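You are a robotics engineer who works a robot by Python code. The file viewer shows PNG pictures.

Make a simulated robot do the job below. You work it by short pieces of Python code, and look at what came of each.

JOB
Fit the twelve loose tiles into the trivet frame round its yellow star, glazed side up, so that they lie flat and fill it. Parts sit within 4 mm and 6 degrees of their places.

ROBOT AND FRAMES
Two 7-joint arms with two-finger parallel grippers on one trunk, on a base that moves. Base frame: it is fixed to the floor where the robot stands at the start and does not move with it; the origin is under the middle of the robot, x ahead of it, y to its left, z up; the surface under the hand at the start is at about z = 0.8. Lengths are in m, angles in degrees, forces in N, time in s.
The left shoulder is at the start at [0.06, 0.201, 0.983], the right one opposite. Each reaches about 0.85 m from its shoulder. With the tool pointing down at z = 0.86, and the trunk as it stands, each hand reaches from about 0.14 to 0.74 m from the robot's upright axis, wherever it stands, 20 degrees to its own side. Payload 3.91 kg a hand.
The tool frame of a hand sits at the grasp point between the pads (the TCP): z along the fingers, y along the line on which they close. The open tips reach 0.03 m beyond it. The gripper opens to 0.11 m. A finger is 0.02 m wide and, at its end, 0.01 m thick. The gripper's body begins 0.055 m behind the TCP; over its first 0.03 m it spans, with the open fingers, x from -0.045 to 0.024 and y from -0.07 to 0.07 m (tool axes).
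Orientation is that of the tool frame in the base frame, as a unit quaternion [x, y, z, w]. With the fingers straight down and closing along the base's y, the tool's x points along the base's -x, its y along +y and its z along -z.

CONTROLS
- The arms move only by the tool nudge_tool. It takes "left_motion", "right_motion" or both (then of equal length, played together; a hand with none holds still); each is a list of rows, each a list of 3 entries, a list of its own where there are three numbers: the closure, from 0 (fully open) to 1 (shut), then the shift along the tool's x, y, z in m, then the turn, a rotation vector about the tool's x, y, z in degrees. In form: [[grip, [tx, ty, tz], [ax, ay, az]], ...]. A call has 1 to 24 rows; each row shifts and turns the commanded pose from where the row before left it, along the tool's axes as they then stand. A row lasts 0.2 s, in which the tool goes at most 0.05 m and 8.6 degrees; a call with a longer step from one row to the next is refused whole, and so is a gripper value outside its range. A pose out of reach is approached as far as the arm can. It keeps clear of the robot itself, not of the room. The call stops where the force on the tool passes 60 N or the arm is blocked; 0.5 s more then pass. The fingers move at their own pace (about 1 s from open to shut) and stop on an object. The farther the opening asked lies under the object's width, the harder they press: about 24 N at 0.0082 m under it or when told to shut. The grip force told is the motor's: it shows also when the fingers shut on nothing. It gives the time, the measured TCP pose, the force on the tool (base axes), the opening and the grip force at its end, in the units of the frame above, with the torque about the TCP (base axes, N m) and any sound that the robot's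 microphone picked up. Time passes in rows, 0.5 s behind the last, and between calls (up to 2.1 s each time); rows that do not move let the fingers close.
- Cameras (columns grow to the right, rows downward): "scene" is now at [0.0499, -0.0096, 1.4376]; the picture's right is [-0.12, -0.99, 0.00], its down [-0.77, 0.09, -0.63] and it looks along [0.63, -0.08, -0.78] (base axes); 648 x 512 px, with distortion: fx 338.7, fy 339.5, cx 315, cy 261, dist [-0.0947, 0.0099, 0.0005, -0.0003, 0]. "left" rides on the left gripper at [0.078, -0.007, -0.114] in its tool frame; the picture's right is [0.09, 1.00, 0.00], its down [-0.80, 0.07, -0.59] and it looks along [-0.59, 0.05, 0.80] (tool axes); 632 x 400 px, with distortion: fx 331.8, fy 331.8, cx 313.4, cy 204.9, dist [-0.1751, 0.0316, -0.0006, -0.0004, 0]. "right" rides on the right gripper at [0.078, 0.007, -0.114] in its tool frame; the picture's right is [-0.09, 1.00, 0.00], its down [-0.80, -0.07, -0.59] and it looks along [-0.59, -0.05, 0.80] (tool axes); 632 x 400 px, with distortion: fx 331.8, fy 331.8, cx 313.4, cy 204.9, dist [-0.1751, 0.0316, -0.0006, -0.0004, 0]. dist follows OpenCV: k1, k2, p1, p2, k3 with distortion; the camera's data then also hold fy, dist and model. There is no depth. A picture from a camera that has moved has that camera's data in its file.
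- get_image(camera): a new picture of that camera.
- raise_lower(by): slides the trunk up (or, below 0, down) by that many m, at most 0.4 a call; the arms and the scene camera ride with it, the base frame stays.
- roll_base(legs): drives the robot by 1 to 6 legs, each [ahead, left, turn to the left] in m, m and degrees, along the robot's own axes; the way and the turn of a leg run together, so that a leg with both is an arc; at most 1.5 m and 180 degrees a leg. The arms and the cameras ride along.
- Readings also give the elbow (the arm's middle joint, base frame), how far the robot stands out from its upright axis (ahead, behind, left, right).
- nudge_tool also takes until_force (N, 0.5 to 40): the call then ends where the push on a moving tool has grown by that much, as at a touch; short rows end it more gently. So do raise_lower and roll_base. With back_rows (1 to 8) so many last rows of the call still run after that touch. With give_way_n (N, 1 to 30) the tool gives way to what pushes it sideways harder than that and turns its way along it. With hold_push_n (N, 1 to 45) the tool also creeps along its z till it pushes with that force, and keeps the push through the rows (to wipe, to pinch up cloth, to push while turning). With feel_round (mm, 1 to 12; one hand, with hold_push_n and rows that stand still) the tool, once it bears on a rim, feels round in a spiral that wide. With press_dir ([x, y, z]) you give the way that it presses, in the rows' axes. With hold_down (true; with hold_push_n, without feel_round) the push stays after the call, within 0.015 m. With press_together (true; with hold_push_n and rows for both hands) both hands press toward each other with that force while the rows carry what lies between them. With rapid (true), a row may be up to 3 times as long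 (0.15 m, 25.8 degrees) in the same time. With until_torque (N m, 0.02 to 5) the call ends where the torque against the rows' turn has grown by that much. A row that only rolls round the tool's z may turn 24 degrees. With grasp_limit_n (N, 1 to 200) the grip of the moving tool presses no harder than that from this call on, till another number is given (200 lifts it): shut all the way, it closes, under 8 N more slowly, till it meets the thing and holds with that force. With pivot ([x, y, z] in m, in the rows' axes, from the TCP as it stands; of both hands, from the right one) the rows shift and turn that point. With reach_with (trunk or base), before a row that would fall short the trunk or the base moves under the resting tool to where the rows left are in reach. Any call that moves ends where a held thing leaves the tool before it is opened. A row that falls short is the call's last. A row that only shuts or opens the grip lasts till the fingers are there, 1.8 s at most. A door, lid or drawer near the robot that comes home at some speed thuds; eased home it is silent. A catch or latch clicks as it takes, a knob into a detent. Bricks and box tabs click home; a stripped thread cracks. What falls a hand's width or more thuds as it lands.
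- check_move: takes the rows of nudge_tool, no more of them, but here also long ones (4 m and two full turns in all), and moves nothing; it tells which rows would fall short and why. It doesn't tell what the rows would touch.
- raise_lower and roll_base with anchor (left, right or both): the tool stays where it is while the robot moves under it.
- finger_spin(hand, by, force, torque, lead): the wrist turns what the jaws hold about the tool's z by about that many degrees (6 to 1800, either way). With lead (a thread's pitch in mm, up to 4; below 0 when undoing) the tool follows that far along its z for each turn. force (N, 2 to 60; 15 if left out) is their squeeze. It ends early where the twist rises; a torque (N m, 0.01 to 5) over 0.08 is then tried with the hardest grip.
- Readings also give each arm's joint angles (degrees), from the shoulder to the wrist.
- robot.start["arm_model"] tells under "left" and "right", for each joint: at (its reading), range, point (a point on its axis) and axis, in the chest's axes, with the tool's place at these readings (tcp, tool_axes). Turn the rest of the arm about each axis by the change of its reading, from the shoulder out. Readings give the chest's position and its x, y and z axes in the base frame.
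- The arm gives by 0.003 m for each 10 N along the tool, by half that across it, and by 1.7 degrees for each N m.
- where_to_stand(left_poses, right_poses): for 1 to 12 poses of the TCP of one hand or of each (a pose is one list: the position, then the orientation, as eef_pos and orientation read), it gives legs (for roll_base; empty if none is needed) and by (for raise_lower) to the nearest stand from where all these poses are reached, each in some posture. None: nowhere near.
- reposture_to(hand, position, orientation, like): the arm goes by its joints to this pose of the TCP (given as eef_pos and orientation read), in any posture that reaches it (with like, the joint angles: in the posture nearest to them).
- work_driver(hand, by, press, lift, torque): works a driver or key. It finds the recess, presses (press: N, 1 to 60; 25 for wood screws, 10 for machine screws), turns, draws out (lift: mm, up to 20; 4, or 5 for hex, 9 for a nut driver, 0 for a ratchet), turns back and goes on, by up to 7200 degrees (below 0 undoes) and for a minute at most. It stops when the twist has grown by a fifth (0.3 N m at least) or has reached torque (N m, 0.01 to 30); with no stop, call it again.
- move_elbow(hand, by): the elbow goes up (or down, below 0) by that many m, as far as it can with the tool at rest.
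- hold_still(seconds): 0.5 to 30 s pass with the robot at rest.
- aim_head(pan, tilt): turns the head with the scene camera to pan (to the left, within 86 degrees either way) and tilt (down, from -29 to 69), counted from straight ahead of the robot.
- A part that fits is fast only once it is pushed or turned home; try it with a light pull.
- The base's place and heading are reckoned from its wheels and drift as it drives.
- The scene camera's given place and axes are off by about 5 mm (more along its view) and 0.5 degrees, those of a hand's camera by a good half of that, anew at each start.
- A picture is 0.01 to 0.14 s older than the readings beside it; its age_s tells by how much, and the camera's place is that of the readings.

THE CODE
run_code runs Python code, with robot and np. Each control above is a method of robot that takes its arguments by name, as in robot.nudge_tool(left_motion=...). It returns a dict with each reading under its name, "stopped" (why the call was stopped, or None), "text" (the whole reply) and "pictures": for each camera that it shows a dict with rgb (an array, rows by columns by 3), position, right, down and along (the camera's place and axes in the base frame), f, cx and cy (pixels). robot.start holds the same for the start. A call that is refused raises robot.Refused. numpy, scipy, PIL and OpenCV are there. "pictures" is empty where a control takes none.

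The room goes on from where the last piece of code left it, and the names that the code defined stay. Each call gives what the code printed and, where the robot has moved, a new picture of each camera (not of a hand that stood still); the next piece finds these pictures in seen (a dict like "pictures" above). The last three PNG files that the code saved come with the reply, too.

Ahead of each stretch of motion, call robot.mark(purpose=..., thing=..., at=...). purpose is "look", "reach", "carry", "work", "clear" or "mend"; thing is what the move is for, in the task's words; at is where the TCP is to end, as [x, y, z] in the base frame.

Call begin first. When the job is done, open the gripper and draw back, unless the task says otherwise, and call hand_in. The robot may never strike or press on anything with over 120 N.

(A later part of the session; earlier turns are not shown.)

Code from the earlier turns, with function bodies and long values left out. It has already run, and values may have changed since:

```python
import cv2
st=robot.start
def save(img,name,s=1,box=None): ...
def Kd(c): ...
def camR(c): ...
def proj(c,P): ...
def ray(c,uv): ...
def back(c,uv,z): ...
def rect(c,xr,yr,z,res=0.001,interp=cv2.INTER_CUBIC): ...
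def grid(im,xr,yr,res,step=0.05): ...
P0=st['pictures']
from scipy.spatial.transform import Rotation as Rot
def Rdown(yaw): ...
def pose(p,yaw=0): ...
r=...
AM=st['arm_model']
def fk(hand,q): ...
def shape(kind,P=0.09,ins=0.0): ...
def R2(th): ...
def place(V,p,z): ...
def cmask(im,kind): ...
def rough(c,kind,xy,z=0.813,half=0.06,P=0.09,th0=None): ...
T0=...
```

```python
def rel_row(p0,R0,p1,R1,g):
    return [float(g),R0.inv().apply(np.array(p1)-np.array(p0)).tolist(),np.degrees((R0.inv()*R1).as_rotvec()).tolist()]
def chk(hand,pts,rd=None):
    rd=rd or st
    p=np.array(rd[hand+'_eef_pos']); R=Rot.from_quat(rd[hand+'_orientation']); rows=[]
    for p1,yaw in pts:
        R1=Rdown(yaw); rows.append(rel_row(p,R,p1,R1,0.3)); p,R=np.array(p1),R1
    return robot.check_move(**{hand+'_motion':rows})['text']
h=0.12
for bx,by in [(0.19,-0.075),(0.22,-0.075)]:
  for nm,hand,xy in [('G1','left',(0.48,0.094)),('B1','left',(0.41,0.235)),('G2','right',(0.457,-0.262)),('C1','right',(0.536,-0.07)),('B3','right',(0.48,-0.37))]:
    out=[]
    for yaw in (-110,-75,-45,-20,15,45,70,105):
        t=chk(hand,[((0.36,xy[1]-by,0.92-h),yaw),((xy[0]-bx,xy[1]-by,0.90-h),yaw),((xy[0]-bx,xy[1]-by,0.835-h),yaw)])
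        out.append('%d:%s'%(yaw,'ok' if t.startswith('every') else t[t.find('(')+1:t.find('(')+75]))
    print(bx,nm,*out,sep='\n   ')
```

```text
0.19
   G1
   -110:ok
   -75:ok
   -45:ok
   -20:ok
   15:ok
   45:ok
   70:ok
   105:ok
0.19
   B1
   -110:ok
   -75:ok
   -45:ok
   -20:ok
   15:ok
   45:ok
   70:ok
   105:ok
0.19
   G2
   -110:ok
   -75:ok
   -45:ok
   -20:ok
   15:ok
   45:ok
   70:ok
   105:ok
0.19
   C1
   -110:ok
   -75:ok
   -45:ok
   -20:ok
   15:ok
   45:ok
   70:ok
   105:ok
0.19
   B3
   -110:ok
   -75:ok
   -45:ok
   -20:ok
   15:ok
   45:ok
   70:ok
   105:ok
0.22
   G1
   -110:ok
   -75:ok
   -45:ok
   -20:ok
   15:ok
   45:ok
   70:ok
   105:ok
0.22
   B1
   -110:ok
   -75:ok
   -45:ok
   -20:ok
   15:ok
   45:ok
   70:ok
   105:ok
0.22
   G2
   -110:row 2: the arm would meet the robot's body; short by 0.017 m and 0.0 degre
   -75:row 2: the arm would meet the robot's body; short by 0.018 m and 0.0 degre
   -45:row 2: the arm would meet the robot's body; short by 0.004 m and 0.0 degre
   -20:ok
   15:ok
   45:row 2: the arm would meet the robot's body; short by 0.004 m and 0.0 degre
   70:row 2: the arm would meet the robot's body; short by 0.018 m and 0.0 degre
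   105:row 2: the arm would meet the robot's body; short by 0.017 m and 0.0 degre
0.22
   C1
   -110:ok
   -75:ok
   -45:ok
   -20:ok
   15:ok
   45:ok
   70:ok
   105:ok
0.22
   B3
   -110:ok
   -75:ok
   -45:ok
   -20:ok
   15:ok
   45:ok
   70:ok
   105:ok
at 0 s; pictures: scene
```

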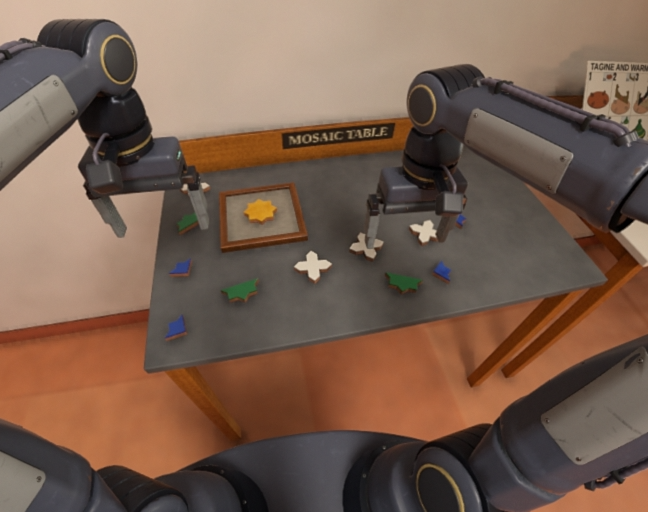

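```python
robot.mark(purpose='reach',thing='loose tiles and trivet frame',at=[0.62,0.085,1.24])
r=robot.raise_lower(by=0.12)
print(r['text'])
P1={k:robot.get_image(camera=k)['pictures'][k] for k in ('scene','left','right')}
r=robot.roll_base(legs=[[0.205,-0.085,0]],until_force=None) if False else robot.roll_base(legs=[[0.205,-0.085,0]])
print(r['text']); last=r
```

```text
time: 2.0
left_eef_pos: [0.4152, 0.1659, 1.2384]
left_orientation: [0.0, 1.0, 0.0, 0.0]
left_wrist_force: [-0.1, 0.1, -0.5]
left_ft_torque: [0.01, -0.01, -0.01]
left_opening: 0.1098
left_grasp_force: 0.1
left_joint angles: [-21.9, 12.3, 1.6, 81.7, -18.7, 94.0, 23.5]
left_elbow: [0.1264, 0.2866, 1.4205]
right_eef_pos: [0.3971, -0.2018, 1.1805]
right_orientation: [0.001, 1.0, 0.0, -0.002]
right_wrist_force: [0.5, 0.4, -0.2]
right_ft_torque: [0.01, -0.03, 0.02]
right_opening: 0.1099
right_grasp_force: 0.0
right_joint angles: [-9.4, 7.8, 7.4, 95.0, -20.3, 83.8, 20.3]
right_elbow: [0.1081, -0.3082, 1.4194]
trunk travel left (down, up): [-0.547, 0.043]
robot x, y, heading: [-0.0001, 0.0006, 0.0]
stands out: [0.464, 0.287, 0.363, 0.38]
chest position: [0.0028, -0.0005, 1.1036]
chest axes: [[1.0, 0.0, -0.0015], [0.0, 1.0, 0.0001], [0.0015, -0.0001, 1.0]]
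head pan, tilt: [-7.0, 50.8]
time: 4.1
left_eef_pos: [0.6191, 0.0824, 1.238]
left_orientation: [-0.002, 1.0, 0.0, -0.001]
left_wrist_force: [1.2, -0.2, -0.1]
left_ft_torque: [-0.03, -0.01, -0.02]
left_opening: 0.1098
left_grasp_force: 0.0
left_joint angles: [-21.9, 12.4, 1.6, 81.6, -18.7, 94.1, 23.5]
left_elbow: [0.3349, 0.2083, 1.4216]
right_eef_pos: [0.6047, -0.2853, 1.1819]
right_orientation: [-0.002, 1.0, 0.0, -0.002]
right_wrist_force: [0.0, -0.1, -0.4]
right_ft_torque: [0.03, 0.02, 0.0]
right_opening: 0.1099
right_grasp_force: 0.1
right_joint angles: [-9.5, 7.8, 7.5, 94.9, -20.3, 83.9, 20.3]
right_elbow: [0.3101, -0.3917, 1.4211]
trunk travel left (down, up): [-0.547, 0.043]
robot x, y, heading: [0.206, -0.0847, 0.3]
stands out: [0.465, 0.287, 0.363, 0.381]
chest position: [0.2072, -0.0832, 1.1022]
chest axes: [[1.0, 0.0035, -0.0019], [-0.0035, 1.0, 0.0002], [0.0019, -0.0002, 1.0]]
head pan, tilt: [-7.0, 50.8]
at 4 s; pictures: scene, right, left
```

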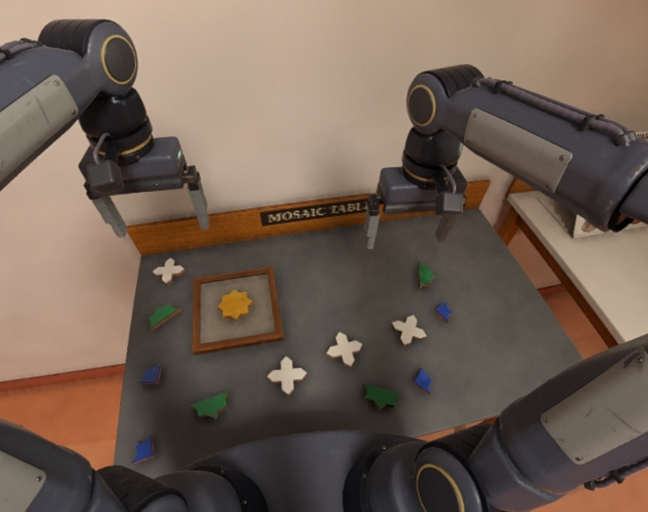

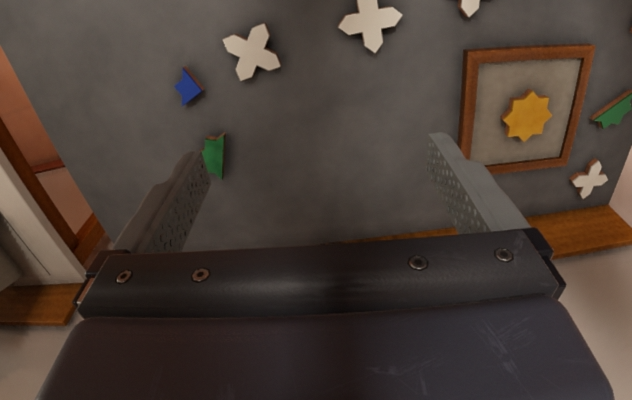

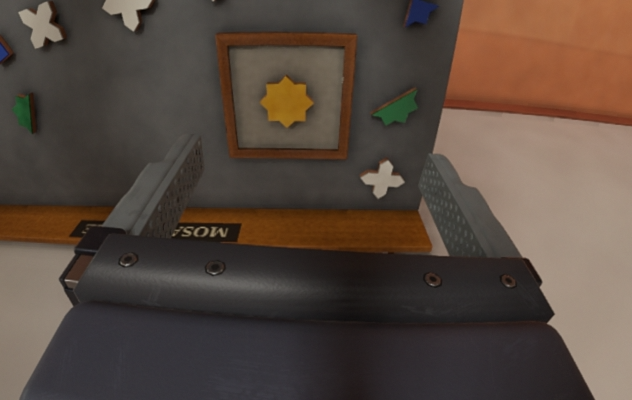

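```python
P2=dict(seen)
xr=(0.3,1.0); yr=(-0.6,0.35)
save(grid(rect(P2['scene'],xr,yr,0.813,0.0007),xr,yr,0.0007,0.05),'scene.png')
xr=(0.6,0.95); yr=(-0.1,0.32)
save(grid(rect(P2['left'],xr,yr,0.813,0.00035),xr,yr,0.00035,0.05),'l.png')
save(grid(rect(P2['right'],xr,yr,0.813,0.00035),xr,yr,0.00035,0.05),'r.png')
T0['G4']=(0.76,-0.47); T0['C4']=(0.865,0.235)
for k,xy in T0.items():
    for cam in P2:
        s,p=rough(P2[cam],k[0],xy)
        if s>0.6: print(k,cam,round(s,2),p)
r=robot.get_image(camera='left'); print(r.keys(), r['text'])
```

```text
C1 scene 0.96 [ 0.5389 -0.0632 88.5   ]
C2 scene 0.94 [ 0.5863 -0.2019  7.5   ]
C2 right 0.84 [ 0.5821 -0.2061  6.    ]
C3 scene 0.91 [ 0.6162 -0.3686 57.    ]
C3 right 0.9 [ 0.6113 -0.3721 57.    ]
C3 left 0.87 [ 0.6099 -0.3763 55.5   ]
C4 scene 0.95 [0.8739 0.2516 0.    ]
C4 right 0.94 [ 0.8676  0.2404 88.5   ]
C4 left 0.88 [ 0.8648  0.2376 87.    ]
G1 scene 0.94 [  0.5054   0.1096 196.5   ]
G2 scene 0.92 [  0.4824  -0.2688 157.5   ]
G3 scene 0.92 [ 0.7182  0.2377 39.    ]
G3 right 0.94 [ 0.713   0.2284 37.5   ]
G3 left 0.95 [ 0.7116  0.2256 37.5   ]
B1 scene 0.87 [ 0.3976  0.2194 13.5   ]
B2 scene 0.7 [0.5544 0.2321 0.    ]
B2 left 0.89 [  0.5473   0.2226 355.5   ]
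B3 scene 0.91 [  0.4876  -0.3415 225.    ]
B4 scene 0.87 [  0.6629  -0.4513 208.5   ]
B4 right 0.93 [  0.6566  -0.4555 208.5   ]
G4 scene 0.9 [  0.7808  -0.4455 253.5   ]
G4 right 0.86 [  0.7724  -0.4497 253.5   ]
G4 left 0.94 [  0.7725  -0.4531 255.    ]
dict_keys(['stopped', 'text', 'taken', 'pictures']) taken
at 4 s; pictures: scene.png, l.png, r.png
```

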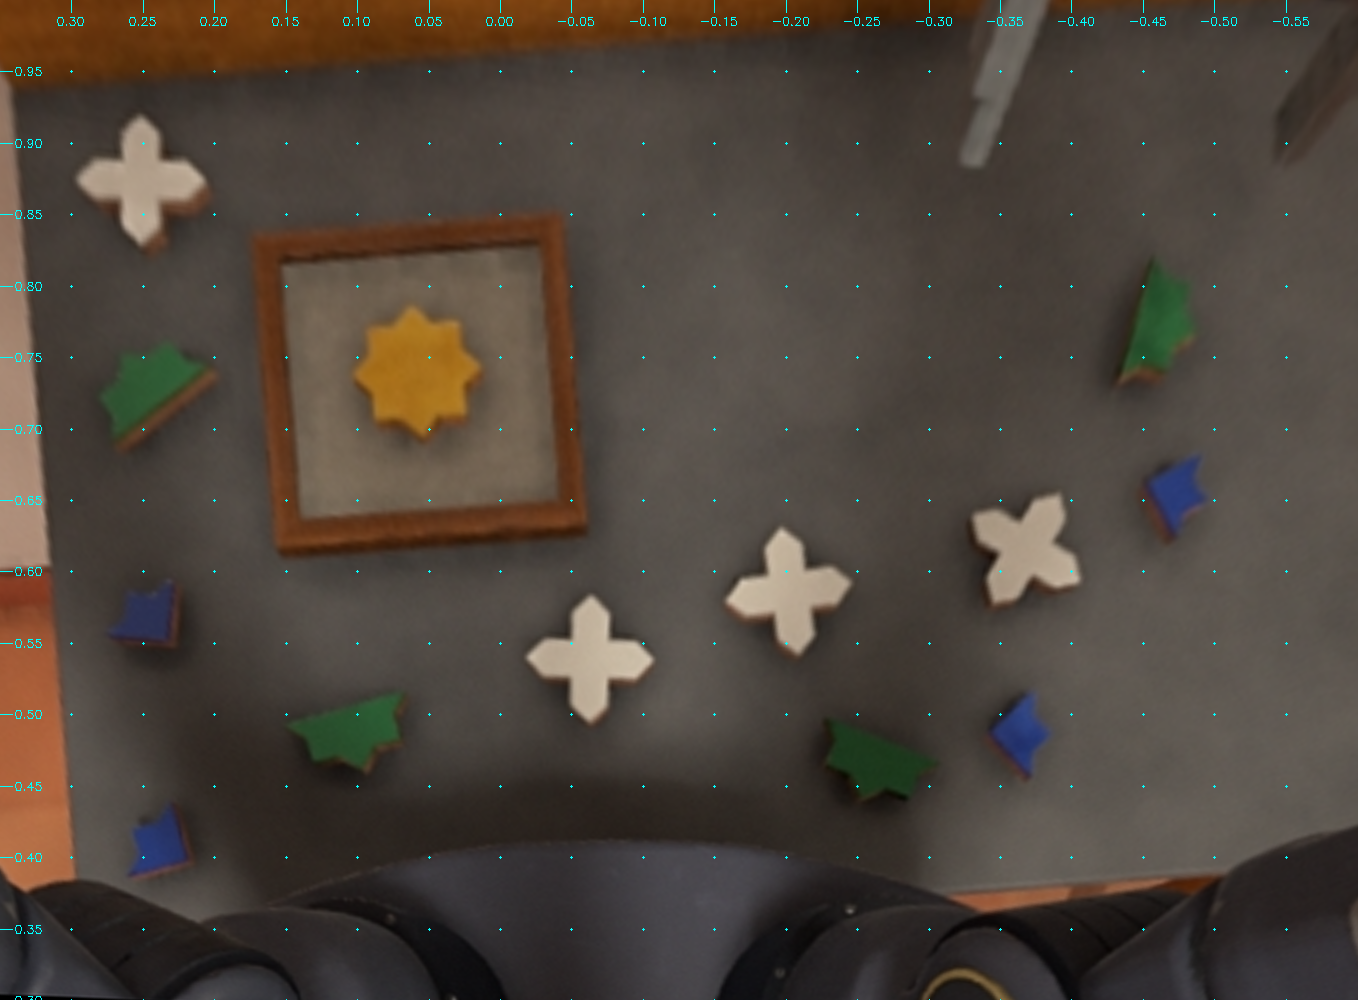

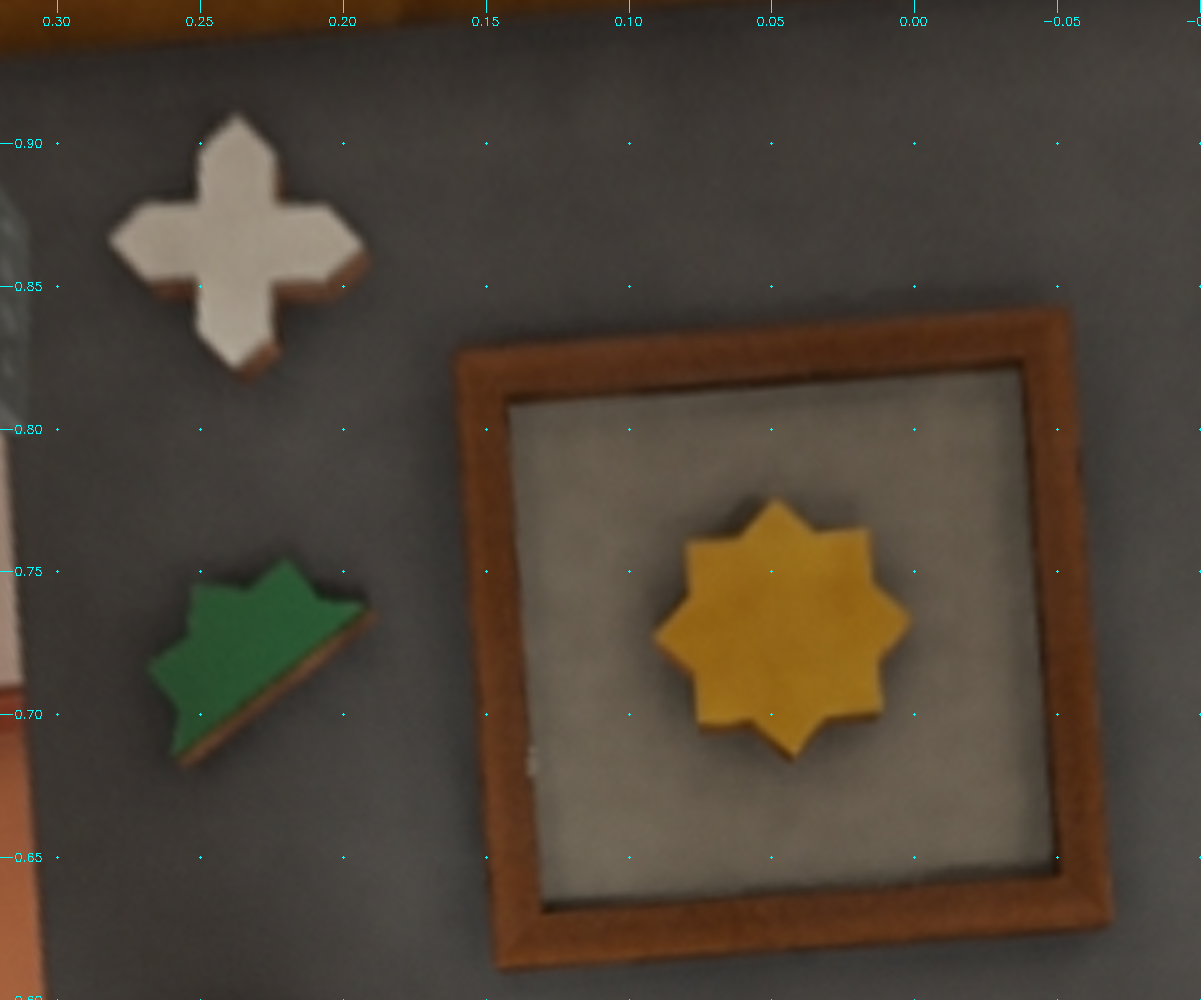

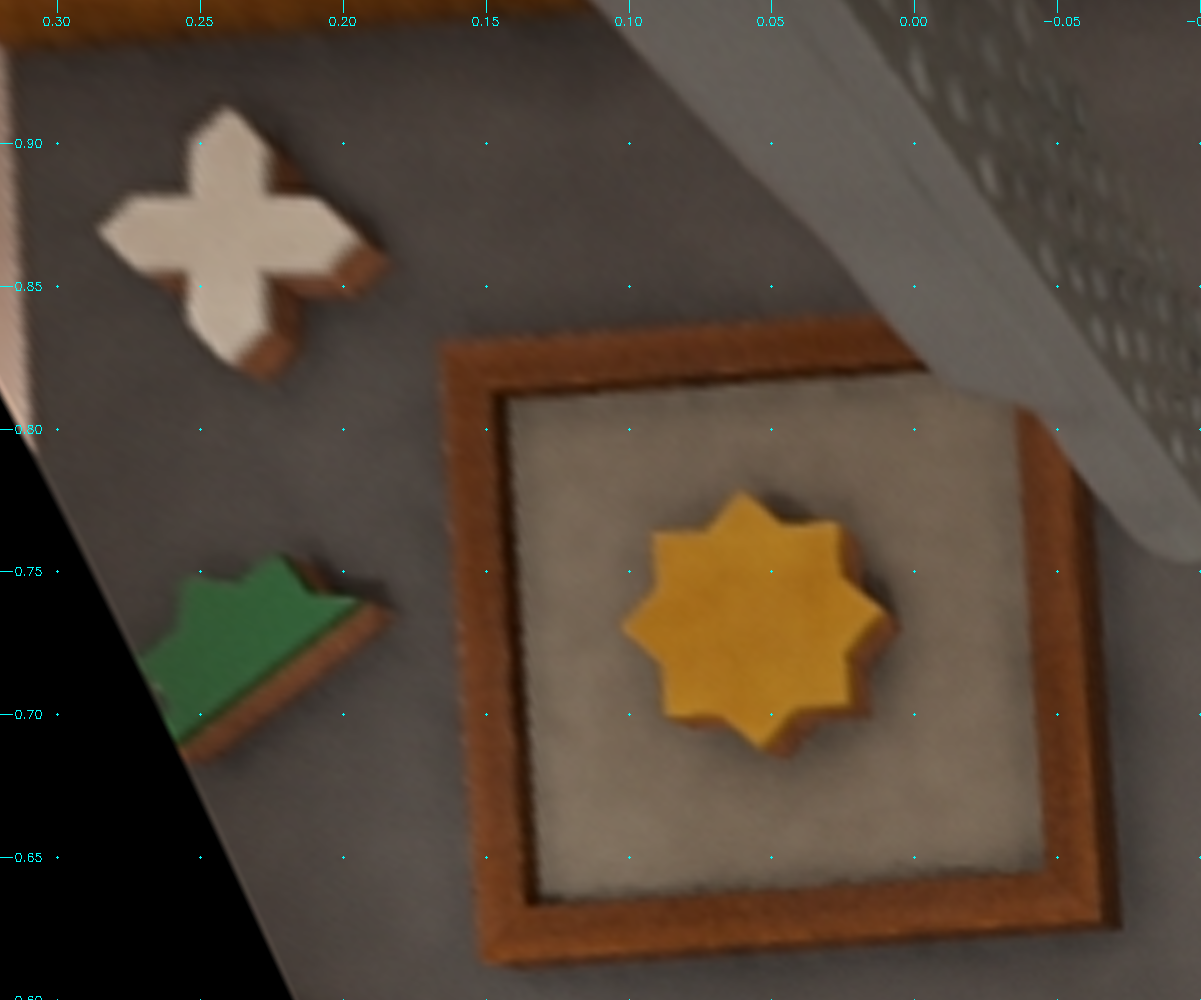

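```python
def toolcam(c,rd,hand):
    R=Rot.from_quat(rd[hand+'_orientation']); p=np.array(rd[hand+'_eef_pos'])
    return R.inv().apply(c['position']-p), camR(c)@R.as_matrix()
MN={}
for hand in ('left','right'):
    a=[toolcam(P0[hand],st,hand),toolcam(P2[hand],last,hand)]
    for t,Rm in a: print(hand,t,Rm.round(4).tolist())
    u,_,vt=np.linalg.svd(a[0][1]+a[1][1]); MN[hand]=((a[0][0]+a[1][0])/2,u@vt)
def mkcam(c,pos,Rm):
    d=dict(c); d['position']=np.array(pos); d['right'],d['down'],d['along']=Rm; return d
ims=[]
for hand in ('left','right'):
    row=[]
    for sgn in (-1,1):
        ct=mkcam(P0[hand],*MN[hand])
        pts=np.array([[0.01,sgn*0.055,-0.02],[0.01,sgn*0.055,0.03],[-0.01,sgn*0.055,0.03],[-0.01,sgn*0.055,-0.02]])
        uv=proj(ct,pts); u2=proj(ct,np.array([[0.01,sgn*0.055,0.03],[0.01,sgn*0.065,0.03]]))
        x0,y0=(uv[1]-[45,20]).astype(int); s=7
        im=np.mean([P[hand]['rgb'] for P in (P0,P1,P2)],0)
        im=cv2.resize(np.clip(im[y0:y0+75,x0:x0+90]*1.7,0,255).astype(np.uint8),None,fx=s,fy=s,interpolation=cv2.INTER_CUBIC)
        for q_ in (uv,u2): cv2.polylines(im,[np.round((q_-[x0,y0]+0.5)*s-0.5).astype(np.int32)],False,(0,255,0),1)
        row.append(im); print(hand,sgn,x0,y0,uv[1:3])
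    ims.append(np.hstack(row))
save(np.vstack(ims),'f.png')
```

```text
left [ 0.0775 -0.007  -0.1134] [[0.0872, 0.9962, 0.0004], [-0.803, 0.0705, -0.5918], [-0.5896, 0.0513, 0.8061]]
left [ 0.0766 -0.0077 -0.1136] [[0.0872, 0.9962, -0.0001], [-0.8013, 0.0701, -0.5941], [-0.5919, 0.0519, 0.8044]]
right [ 0.0773  0.0071 -0.1127] [[-0.0869, 0.9962, -0.0024], [-0.8002, -0.0712, -0.5955], [-0.5934, -0.0498, 0.8034]]
right [ 0.0773  0.007  -0.1128] [[-0.0893, 0.996, -0.0011], [-0.8002, -0.0724, -0.5953], [-0.593, -0.0523, 0.8035]]
left -1 155 111 [[200.8988 131.6641]
 [204.6886 168.0597]]
left 1 383 129 [[428.1855 149.8946]
 [417.7598 184.0026]]
right -1 153 130 [[198.3674 150.2566]
 [208.9281 184.4039]]
right 1 381 111 [[426.367  131.7409]
 [422.5485 168.1465]]
at 4 s; pictures: f.png
```

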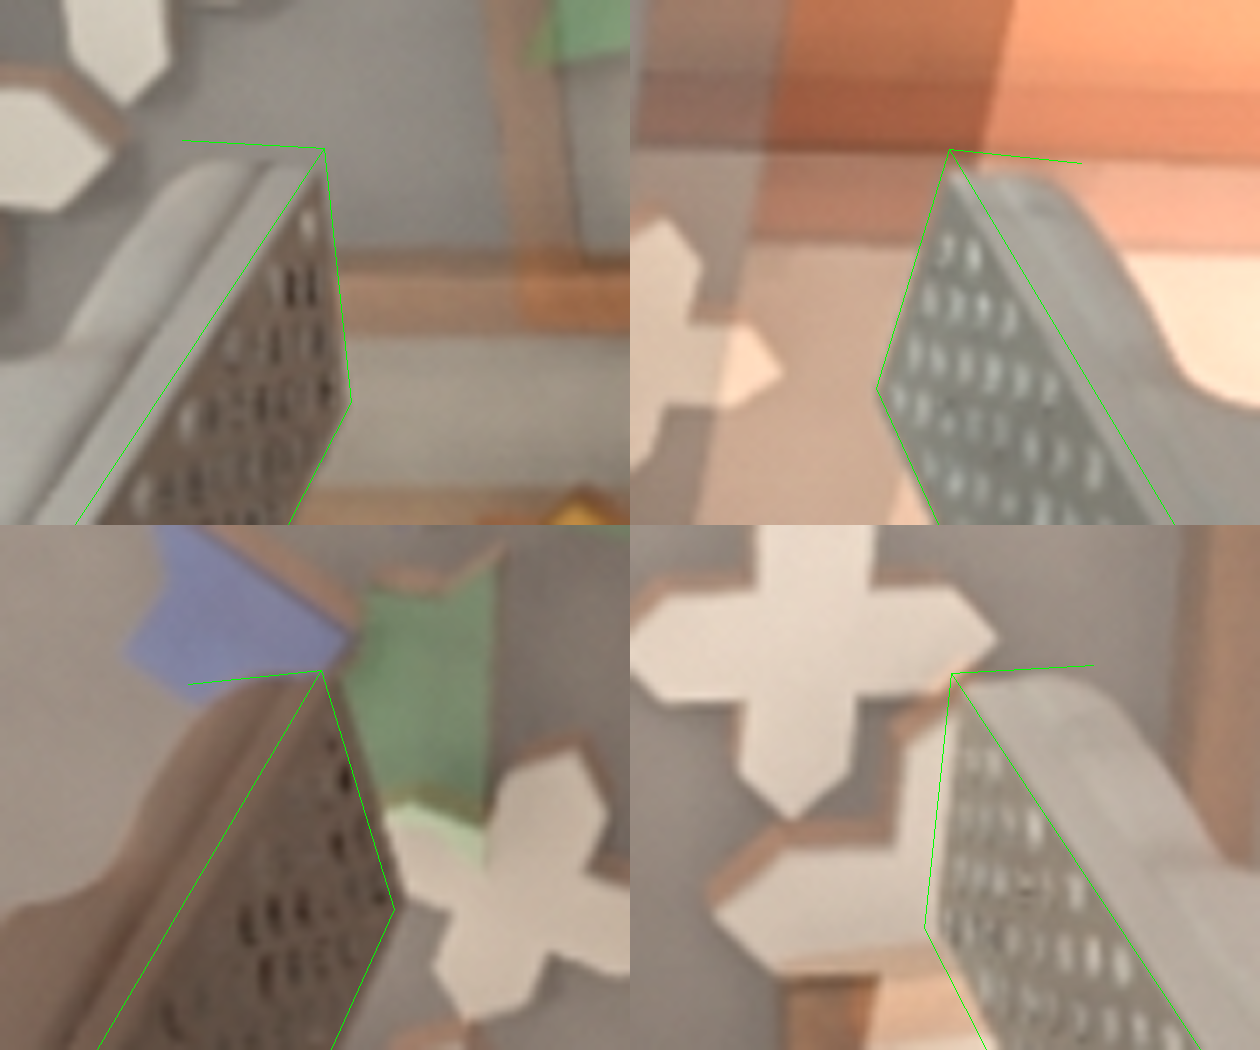

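```python
for hnd in ('left','right'):
    for P in (P0,P1,P2): print(hnd,P[hnd]['position'],P[hnd]['right'],P[hnd]['along'])
CMD={'left':dict(p=np.array([0.6193,0.0824,1.2383]),yaw=0.15,op=0.11),'right':dict(p=np.array([0.6043,-0.2853,1.1815]),yaw=0.15,op=0.11)}
def plan(hand,wps,op=None,vmax=0.042,wmax=8.0,acc=0.016,rad=0.03,yaw_span=(0,1),op_at=0.0,start=None):
    """wps: list of xyz, last may carry yaw: returns list of (p,yaw,op) samples on a rounded path"""
    s0=start or CMD[hand]; yaw1=wps[-1][3] if len(wps[-1])>3 else s0['yaw']
    pts=[np.array(s0['p'],float)]+[np.array(w[:3],float) for w in wps]
    path=[pts[0]]
    for i in range(1,len(pts)-1):
        a,b,c_=pts[i-1],pts[i],pts[i+1]; la,lc=np.linalg.norm(a-b),np.linalg.norm(c_-b)
        if la<1e-6 or lc<1e-6: continue
        A=b+(a-b)/la*min(rad,la*0.5); C=b+(c_-b)/lc*min(rad*2,lc*0.5)
        path+=[(1-t)**2*A+2*t*(1-t)*b+t*t*C for t in np.linspace(0,1,12)]
    path.append(pts[-1]); path=np.array(path)
    s=np.r_[0,np.cumsum(np.linalg.norm(np.diff(path,axis=0),axis=1))]; L=s[-1]
    dy=yaw1-s0['yaw']
    for n in range(1,200):
        k=np.arange(n); v=np.minimum(vmax,acc*(np.minimum(k,n-1-k)+0.6))
        if v.sum()<L: continue
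        tt=(k+0.5)/n; a,b=yaw_span
        w=np.clip(np.minimum(tt-a,b-tt)*n/1.5+0.2,0,1)
        if w.sum()>0 and abs(dy)*w.max()/w.sum()<=wmax: break
    ss=np.cumsum(v)/v.sum()*L; yy=s0['yaw']+dy*np.cumsum(w)/w.sum()
    return [(np.array([np.interp(ss[i],s,path[:,j]) for j in range(3)]),yy[i],(op if (op is not None and i/n>=op_at) else s0['op'])) for i in range(n)]
def endof(seq): return dict(p=seq[-1][0],yaw=seq[-1][1],op=seq[-1][2])
def torows(hand,seq):
    p,yaw=CMD[hand]['p'],CMD[hand]['yaw']; rows=[]
    for p1,y1,op in seq:
        rows.append([float(np.clip(1-op/0.11,0,1)),Rdown(yaw).inv().apply(p1-p).tolist(),[0,0,-float(y1-yaw)]]); p,yaw=p1,y1
    return rows
def yawof(q):
    M=Rot.from_quat(q).as_matrix(); return np.degrees(np.arctan2(-M[0,1],M[1,1])), np.degrees(M[:2,2])
LOG=[]
def go(check=True,dry=False,**kw):
    global last
    seqs={h_:list(kw.pop(h_)) for h_ in ('left','right') if h_ in kw}
    n=max(len(s) for s in seqs.values())
    for s in seqs.values(): s+= [s[-1]]*(n-len(s))
    assert n<=24,n
    args={h_+'_motion':torows(h_,s) for h_,s in seqs.items()}
    if check or dry:
        t=robot.check_move(**args)['text']
        if dry: print(n,'rows',t); return
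        assert t.startswith('every'),t
    r=robot.nudge_tool(**args,**kw); last=r
    for h_,s in seqs.items():
        CMD[h_]=endof(s); y,tl=yawof(r[h_+'_orientation'])
        print(h_,'n',n,'cmd',CMD[h_]['p'],round(CMD[h_]['yaw'],2),'| err mm',((np.array(r[h_+'_eef_pos'])-CMD[h_]['p'])*1e3).round(1),'yaw',round((y-CMD[h_]['yaw']+180)%360-180,2),'tilt',tl.round(2),'F',r[h_+'_wrist_force'],'T',r[h_+'_ft_torque'],'op',r[h_+'_opening'],r[h_+'_grasp_force'],'J',r[h_+'_joint angles'])
    extra=[l for l in r['text'].split('\n') if not l.startswith(('left_','right_','time','trunk','robot x','stands','chest','head'))]
    print('t',r['time'],'stopped',r['stopped'],'chest',r['chest position'],extra)
    LOG.append(({h_:dict(CMD[h_]) for h_ in CMD},{k:v for k,v in r.items() if k!='pictures'}))
    return r
TP={'C1':[0.5355,-0.069,88.5],'C2':[0.582,-0.207,6],'C3':[0.6105,-0.373,57],'C4':[0.866,0.239,88],'G1':[0.5035,0.101,195],'G2':[0.48,-0.272,158.5],'G3':[0.712,0.227,37.5],'G4':[0.7724,-0.451,254],'B1':[0.396,0.211,13.5],'B2':[0.548,0.223,355],'B3':[0.483,-0.344,225],'B4':[0.6566,-0.4555,208.5],'S':[0.7285,0.0465,3.6]}
TP={k:np.array(v,float) for k,v in TP.items()}
def gp(p,off): return np.array(p[:2])+R2(p[2])@np.array(off)
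a=gp(TP['G3'],[0.0255,0]); b=gp(TP['G4'],[0.0255,0])
sl=plan('left',[[*a,0.93],[*a,0.875,37.5]],op=0.082,rad=0.06); sr=plan('right',[[*b,0.93],[*b,0.875,74]],op=0.082,rad=0.06)
go(left=sl,right=sr,dry=True)
```

```text
left [0.3365 0.1574 1.2321] [-0.0872  0.9962 -0.0006] [ 0.5912  0.0513 -0.8049]
left [0.3374 0.1579 1.3523] [-0.0875  0.9962  0.0001] [ 0.5911  0.052  -0.8049]
left [0.5428 0.0744 1.3518] [-0.0912  0.9958  0.0003] [ 0.5901  0.0543 -0.8056]
right [ 0.3195 -0.1944  1.1749] [0.0889 0.996  0.0023] [ 0.5917 -0.051  -0.8046]
right [ 0.3205 -0.1942  1.2945] [0.0894 0.996  0.0007] [ 0.5902 -0.0524 -0.8055]
right [ 0.5278 -0.2786  1.295 ] [0.0853 0.9963 0.0008] [ 0.59   -0.0499 -0.8058]
13 rows every row is in reach
at 4 s; pictures: scene
```

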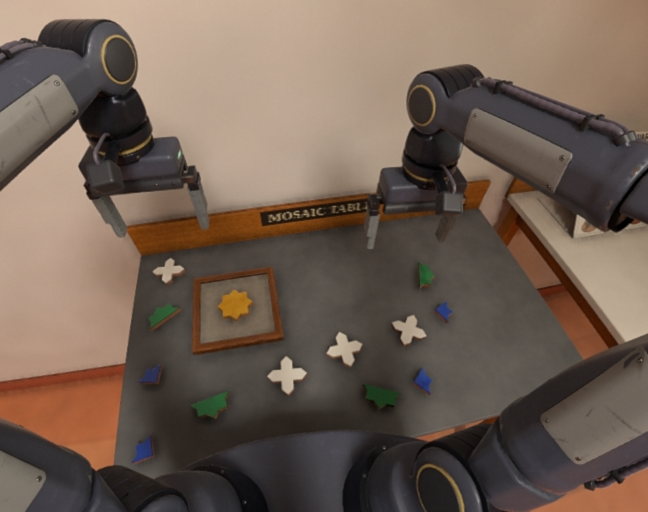

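```python
IM=[]
def snap(cam,n=4,tag=''):
    ps=[robot.get_image(camera=cam)['pictures'][cam] for _ in range(n)]
    c=dict(ps[-1]); c['f32']=np.mean([p['rgb'] for p in ps],0).astype(np.float32); c['rgb']=np.round(c['f32']).astype(np.uint8)
    c['spread']=(np.ptp([p['position'] for p in ps],axis=0),float(np.abs(ps[0]['rgb'].astype(float)-ps[-1]['rgb']).mean()))
    c['cam']=cam; c['tag']=tag; c['cmd']=dict(CMD[cam]) if cam in CMD else None
    c['rd']={k:v for k,v in last.items() if k!='pictures'}; c['id']=len(IM); IM.append(c); return c
for cam in ('scene','left','right'): print(snap(cam,tag='high')['spread'])
robot.mark(purpose='reach',thing='green half-star tiles (one for each hand)',at=[*map(float,a),0.835])
go(left=sl,right=sr)
for cam in ('scene','left','right'): print(snap(cam,tag='hover1')['spread'])
save(IM[-2]['rgb'],'l.png',3,(80,0,560,260)); save(IM[-1]['rgb'],'r.png',3,(80,0,560,260))
```

```text
(array([0., 0., 0.]), 0.8353336789480452)
(array([0., 0., 0.]), 0.9130076476793249)
(array([0., 0., 0.]), 6.250944092827004)
left n 13 cmd [0.7322 0.2425 0.875 ] 37.5 | err mm [-1.9  0.3  0.9] yaw -0.05 tilt [-0.36 -0.  ] F [0.9, 0.5, 0.0] T [0.0, -0.01, -0.02] op 0.0821 0.0 J [6.1, 47.7, -13.7, 84.6, -13.5, 44.0, 31.6]
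right n 13 cmd [ 0.7654 -0.4755  0.875 ] 74.0 | err mm [-3.3  0.6 -0.9] yaw 0.06 tilt [0.18 0.14] F [0.2, -0.3, 0.0] T [0.0, -0.02, 0.03] op 0.0822 0.0 J [25.1, 51.4, 7.5, 70.9, -30.5, 54.3, -77.3]
t 7.8 stopped None chest [0.2077, -0.0832, 1.1022] ["left joints allow a turn about the tool's z of: [230.0, -190.0]", "right joints allow a turn about the tool's z of: [290.0, -110.0]"]
(array([0., 0., 0.]), 0.8366036120756173)
(array([0., 0., 0.]), 0.8054509493670886)
(array([0., 0., 0.]), 1.91603111814346)
at 8 s; pictures: scene, right, left, l.png, r.png
```

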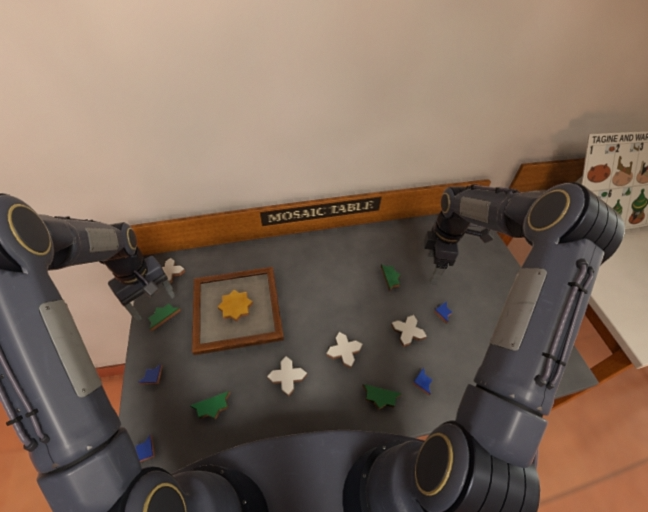

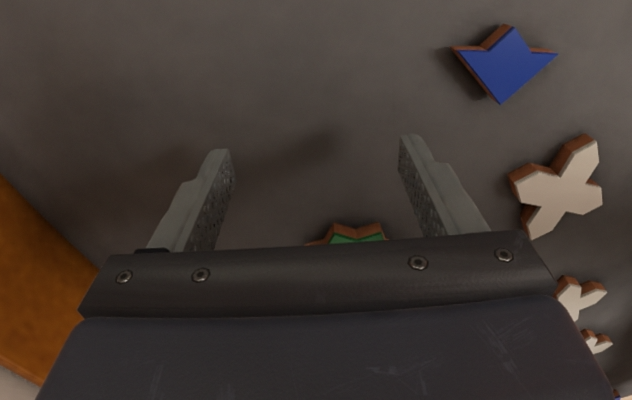

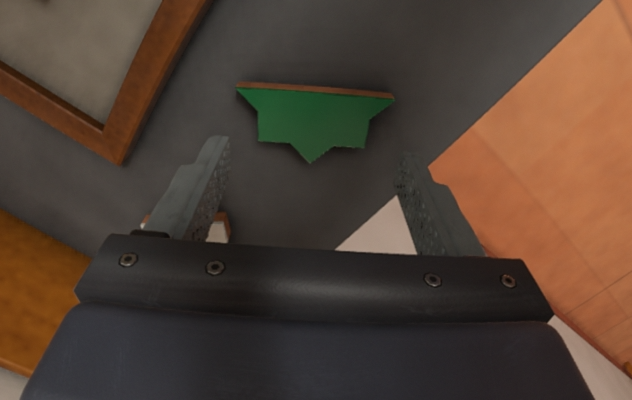

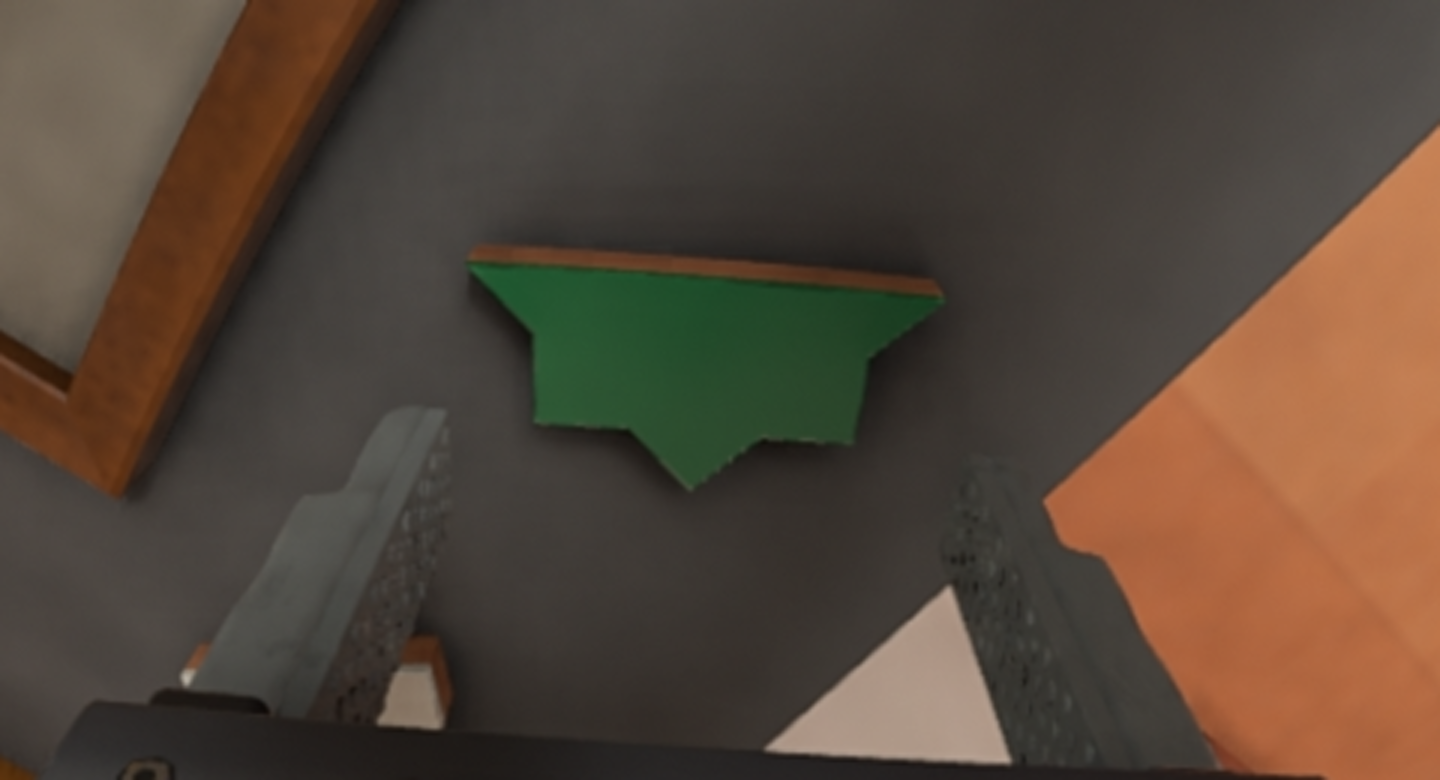

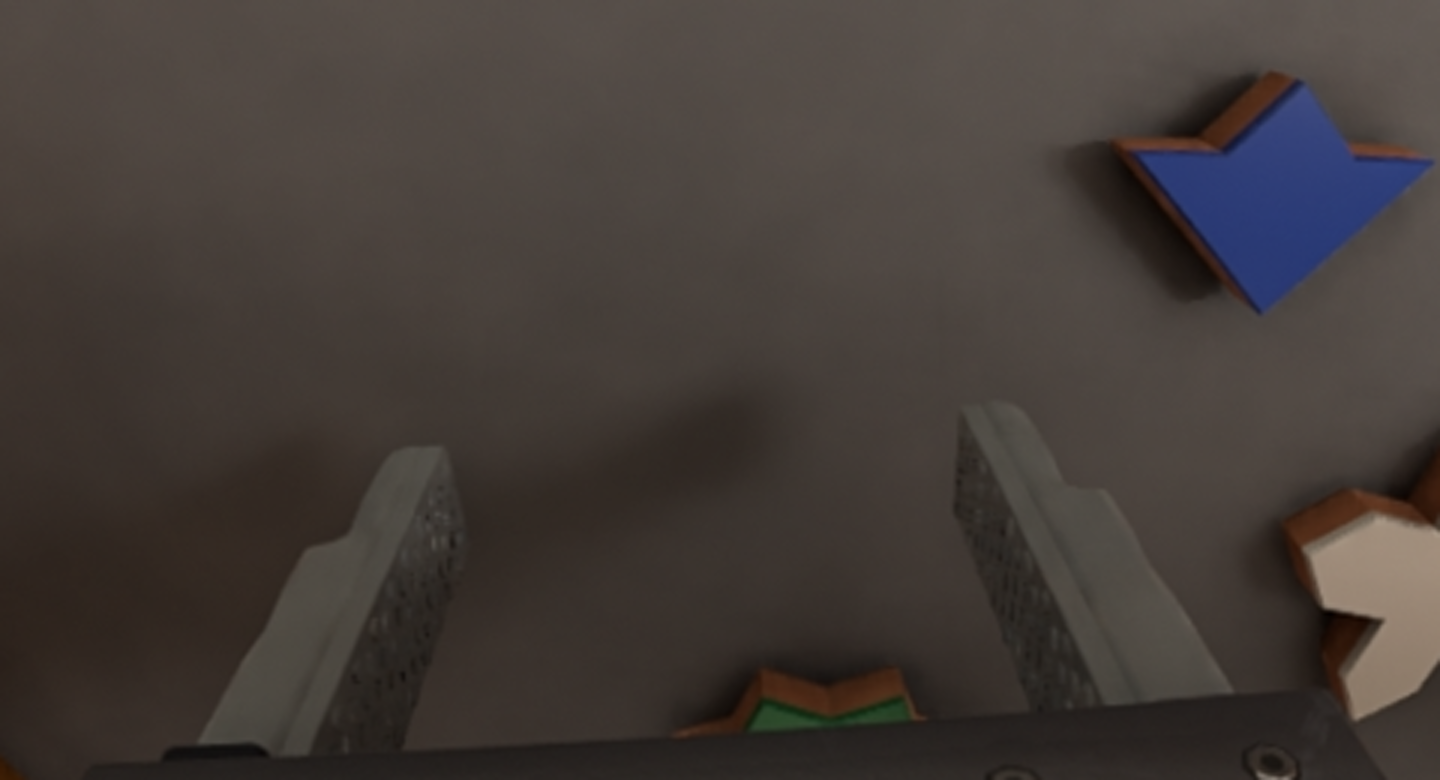

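```python
sc=IM[3]
xr=(0.3,1.0); yr=(-0.6,0.35)
save(grid(rect(sc,xr,yr,0.813,0.0007),xr,yr,0.0007,0.05),'scene.png')
T0['G4']=(0.77,-0.37)
for k,xy in T0.items():
    s,p=rough(sc,k[0],xy); s0,p0=rough(IM[0],k[0],xy); print(k,round(s,2),p,round(s0,2),p0)
save(np.hstack([IM[2]['rgb'],P2['right']['rgb']]),'r.png')
```

```text
C1 0.96 [ 0.5389 -0.0632 88.5   ] 0.96 [ 0.5389 -0.0632 88.5   ]
C2 0.95 [ 0.5863 -0.2019  9.    ] 0.94 [ 0.5863 -0.2019  7.5   ]
C3 0.88 [ 0.6162 -0.3686 55.5   ] 0.91 [ 0.6162 -0.3686 57.    ]
C4 0.36 [ 0.8753  0.2502 87.    ] 0.95 [ 0.8739  0.2516 88.5   ]
G1 0.95 [  0.5047   0.1103 196.5   ] 0.95 [  0.5054   0.1096 196.5   ]
G2 0.92 [  0.4826  -0.2683 159.    ] 0.92 [  0.4824  -0.2688 157.5   ]
G3 0.89 [ 0.7179  0.2375 37.5   ] 0.92 [ 0.7179  0.2375 37.5   ]
B1 0.79 [ 0.3976  0.2194 13.5   ] 0.86 [ 0.397   0.2198 12.    ]
B2 0.67 [0.5544 0.2328 0.    ] 0.7 [0.5544 0.2321 0.    ]
B3 0.91 [  0.4884  -0.3415 223.5   ] 0.91 [  0.4884  -0.3408 223.5   ]
B4 0.87 [  0.6629  -0.4513 208.5   ] 0.88 [  0.6629  -0.4513 208.5   ]
S 0.01 [0.7588 0.0309 0.    ] 0.18 [0.7434 0.0589 0.    ]
G4 0.88 [  0.7831  -0.3495 270.    ] 0.0 [ 0.7841 -0.3338  0.    ]
at 8 s; pictures: scene.png, r.png
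```

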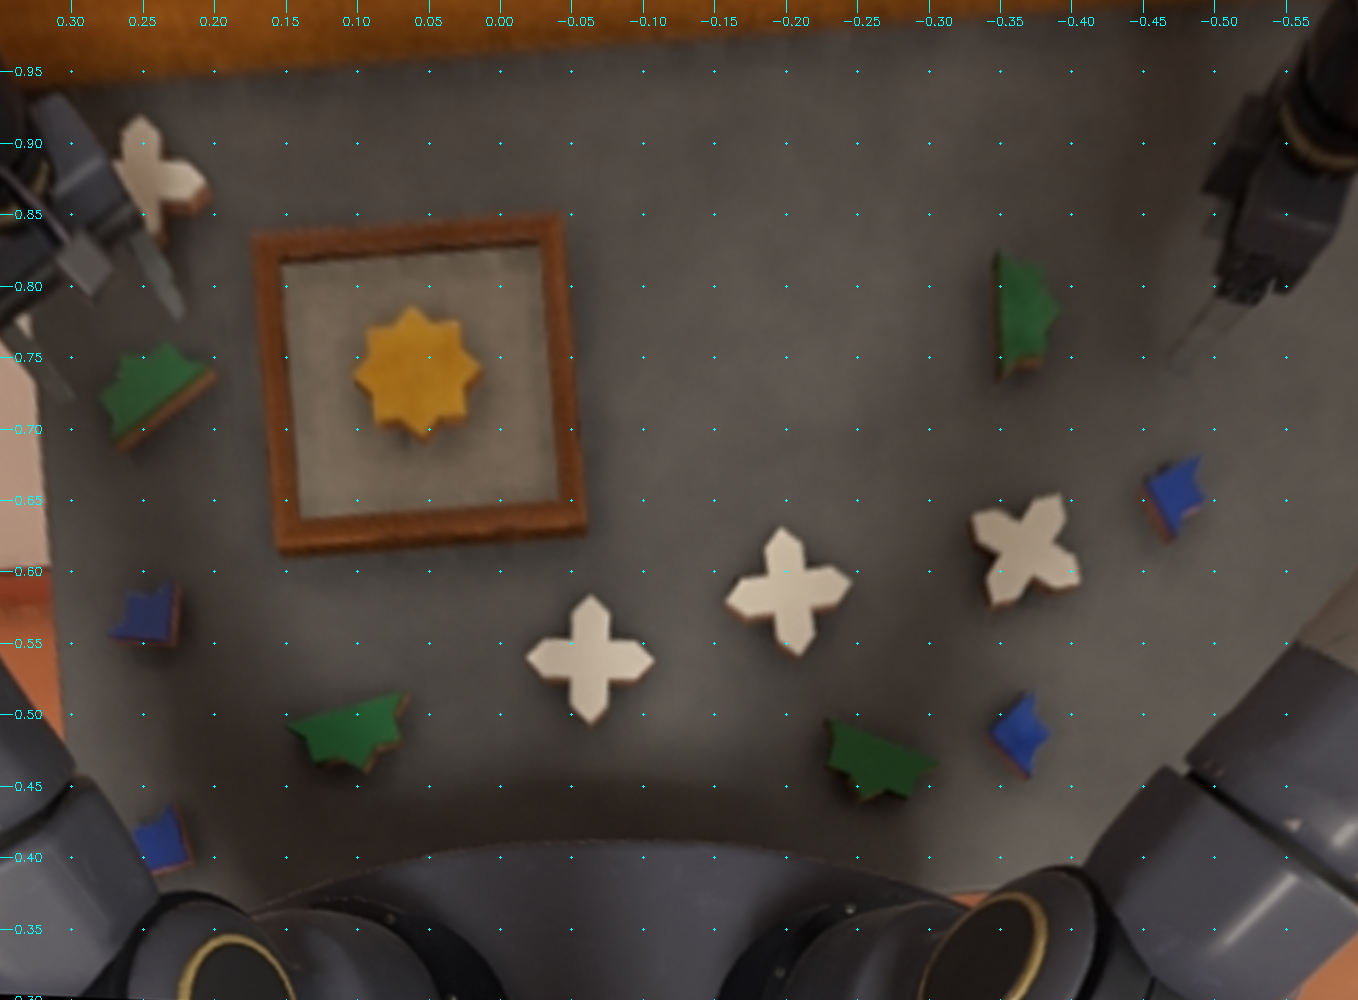

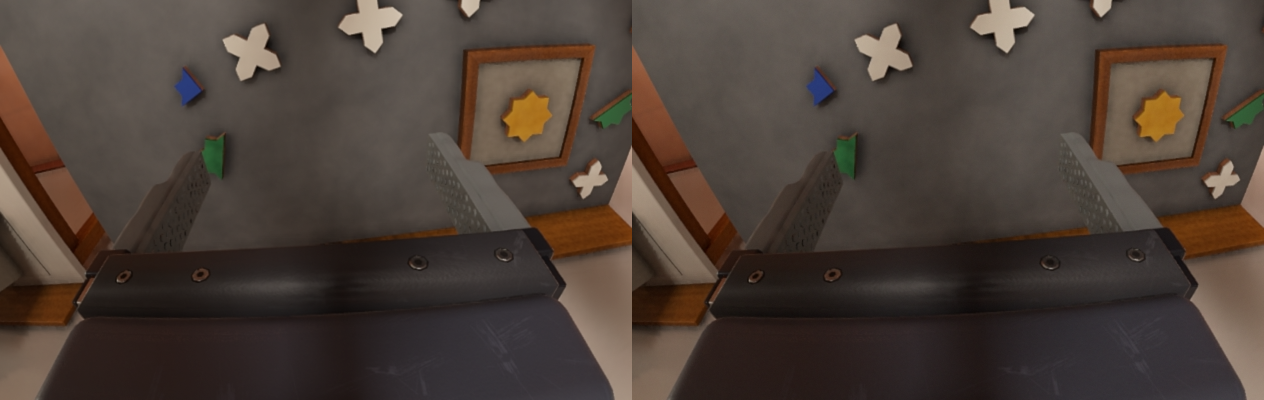

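```python
from scipy.ndimage import map_coordinates
from matplotlib.path import Path as _P
```

```text
Traceback (most recent call last):
  File "code15", line 3, in <module>
    from matplotlib.path import Path as _P
ModuleNotFoundError: No module named 'matplotlib'
at 8 s; pictures: none, as the robot has not moved
```

```python
def zoom(c,box,s,gain=1.8):
    x0,y0,x1,y1=box; return cv2.resize(np.clip(c['f32'][y0:y1,x0:x1]*gain,0,255).astype(np.uint8),None,fx=s,fy=s,interpolation=cv2.INTER_CUBIC)
save(np.vstack([np.hstack([zoom(IM[5],(445,15,565,110),6),zoom(IM[5],(500,130,620,225),6,1.4)]),np.hstack([zoom(IM[4],(230,70,350,165),6),zoom(IM[4],(50,75,170,170),6)])]),'z.png')
print(IM[4]['f32'][80:98,300].round().T); print(IM[4]['f32'][125,252:266].round().T)
```

```text
[[ 48.  47.  48.  49.  58.  80.  90.  98. 100.  96.  78.  46.  35.  30.  30.  30.  32.  32.]
 [ 45.  44.  46.  42.  44.  54.  56.  59.  61.  66.  67.  63.  73.  78.  78.  78.  79.  78.]
 [ 43.  42.  43.  38.  36.  40.  37.  38.  38.  41.  40.  32.  39.  42.  42.  42.  43.  43.]]
[[56. 55. 54. 50. 43. 40. 47. 46. 46. 45. 45. 45. 44. 44.]
 [52. 51. 51. 48. 46. 56. 77. 87. 90. 90. 90. 89. 89. 89.]
 [49. 48. 48. 44. 40. 40. 51. 54. 53. 52. 53. 53. 52. 52.]]
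at 8 s; pictures: z.png
```

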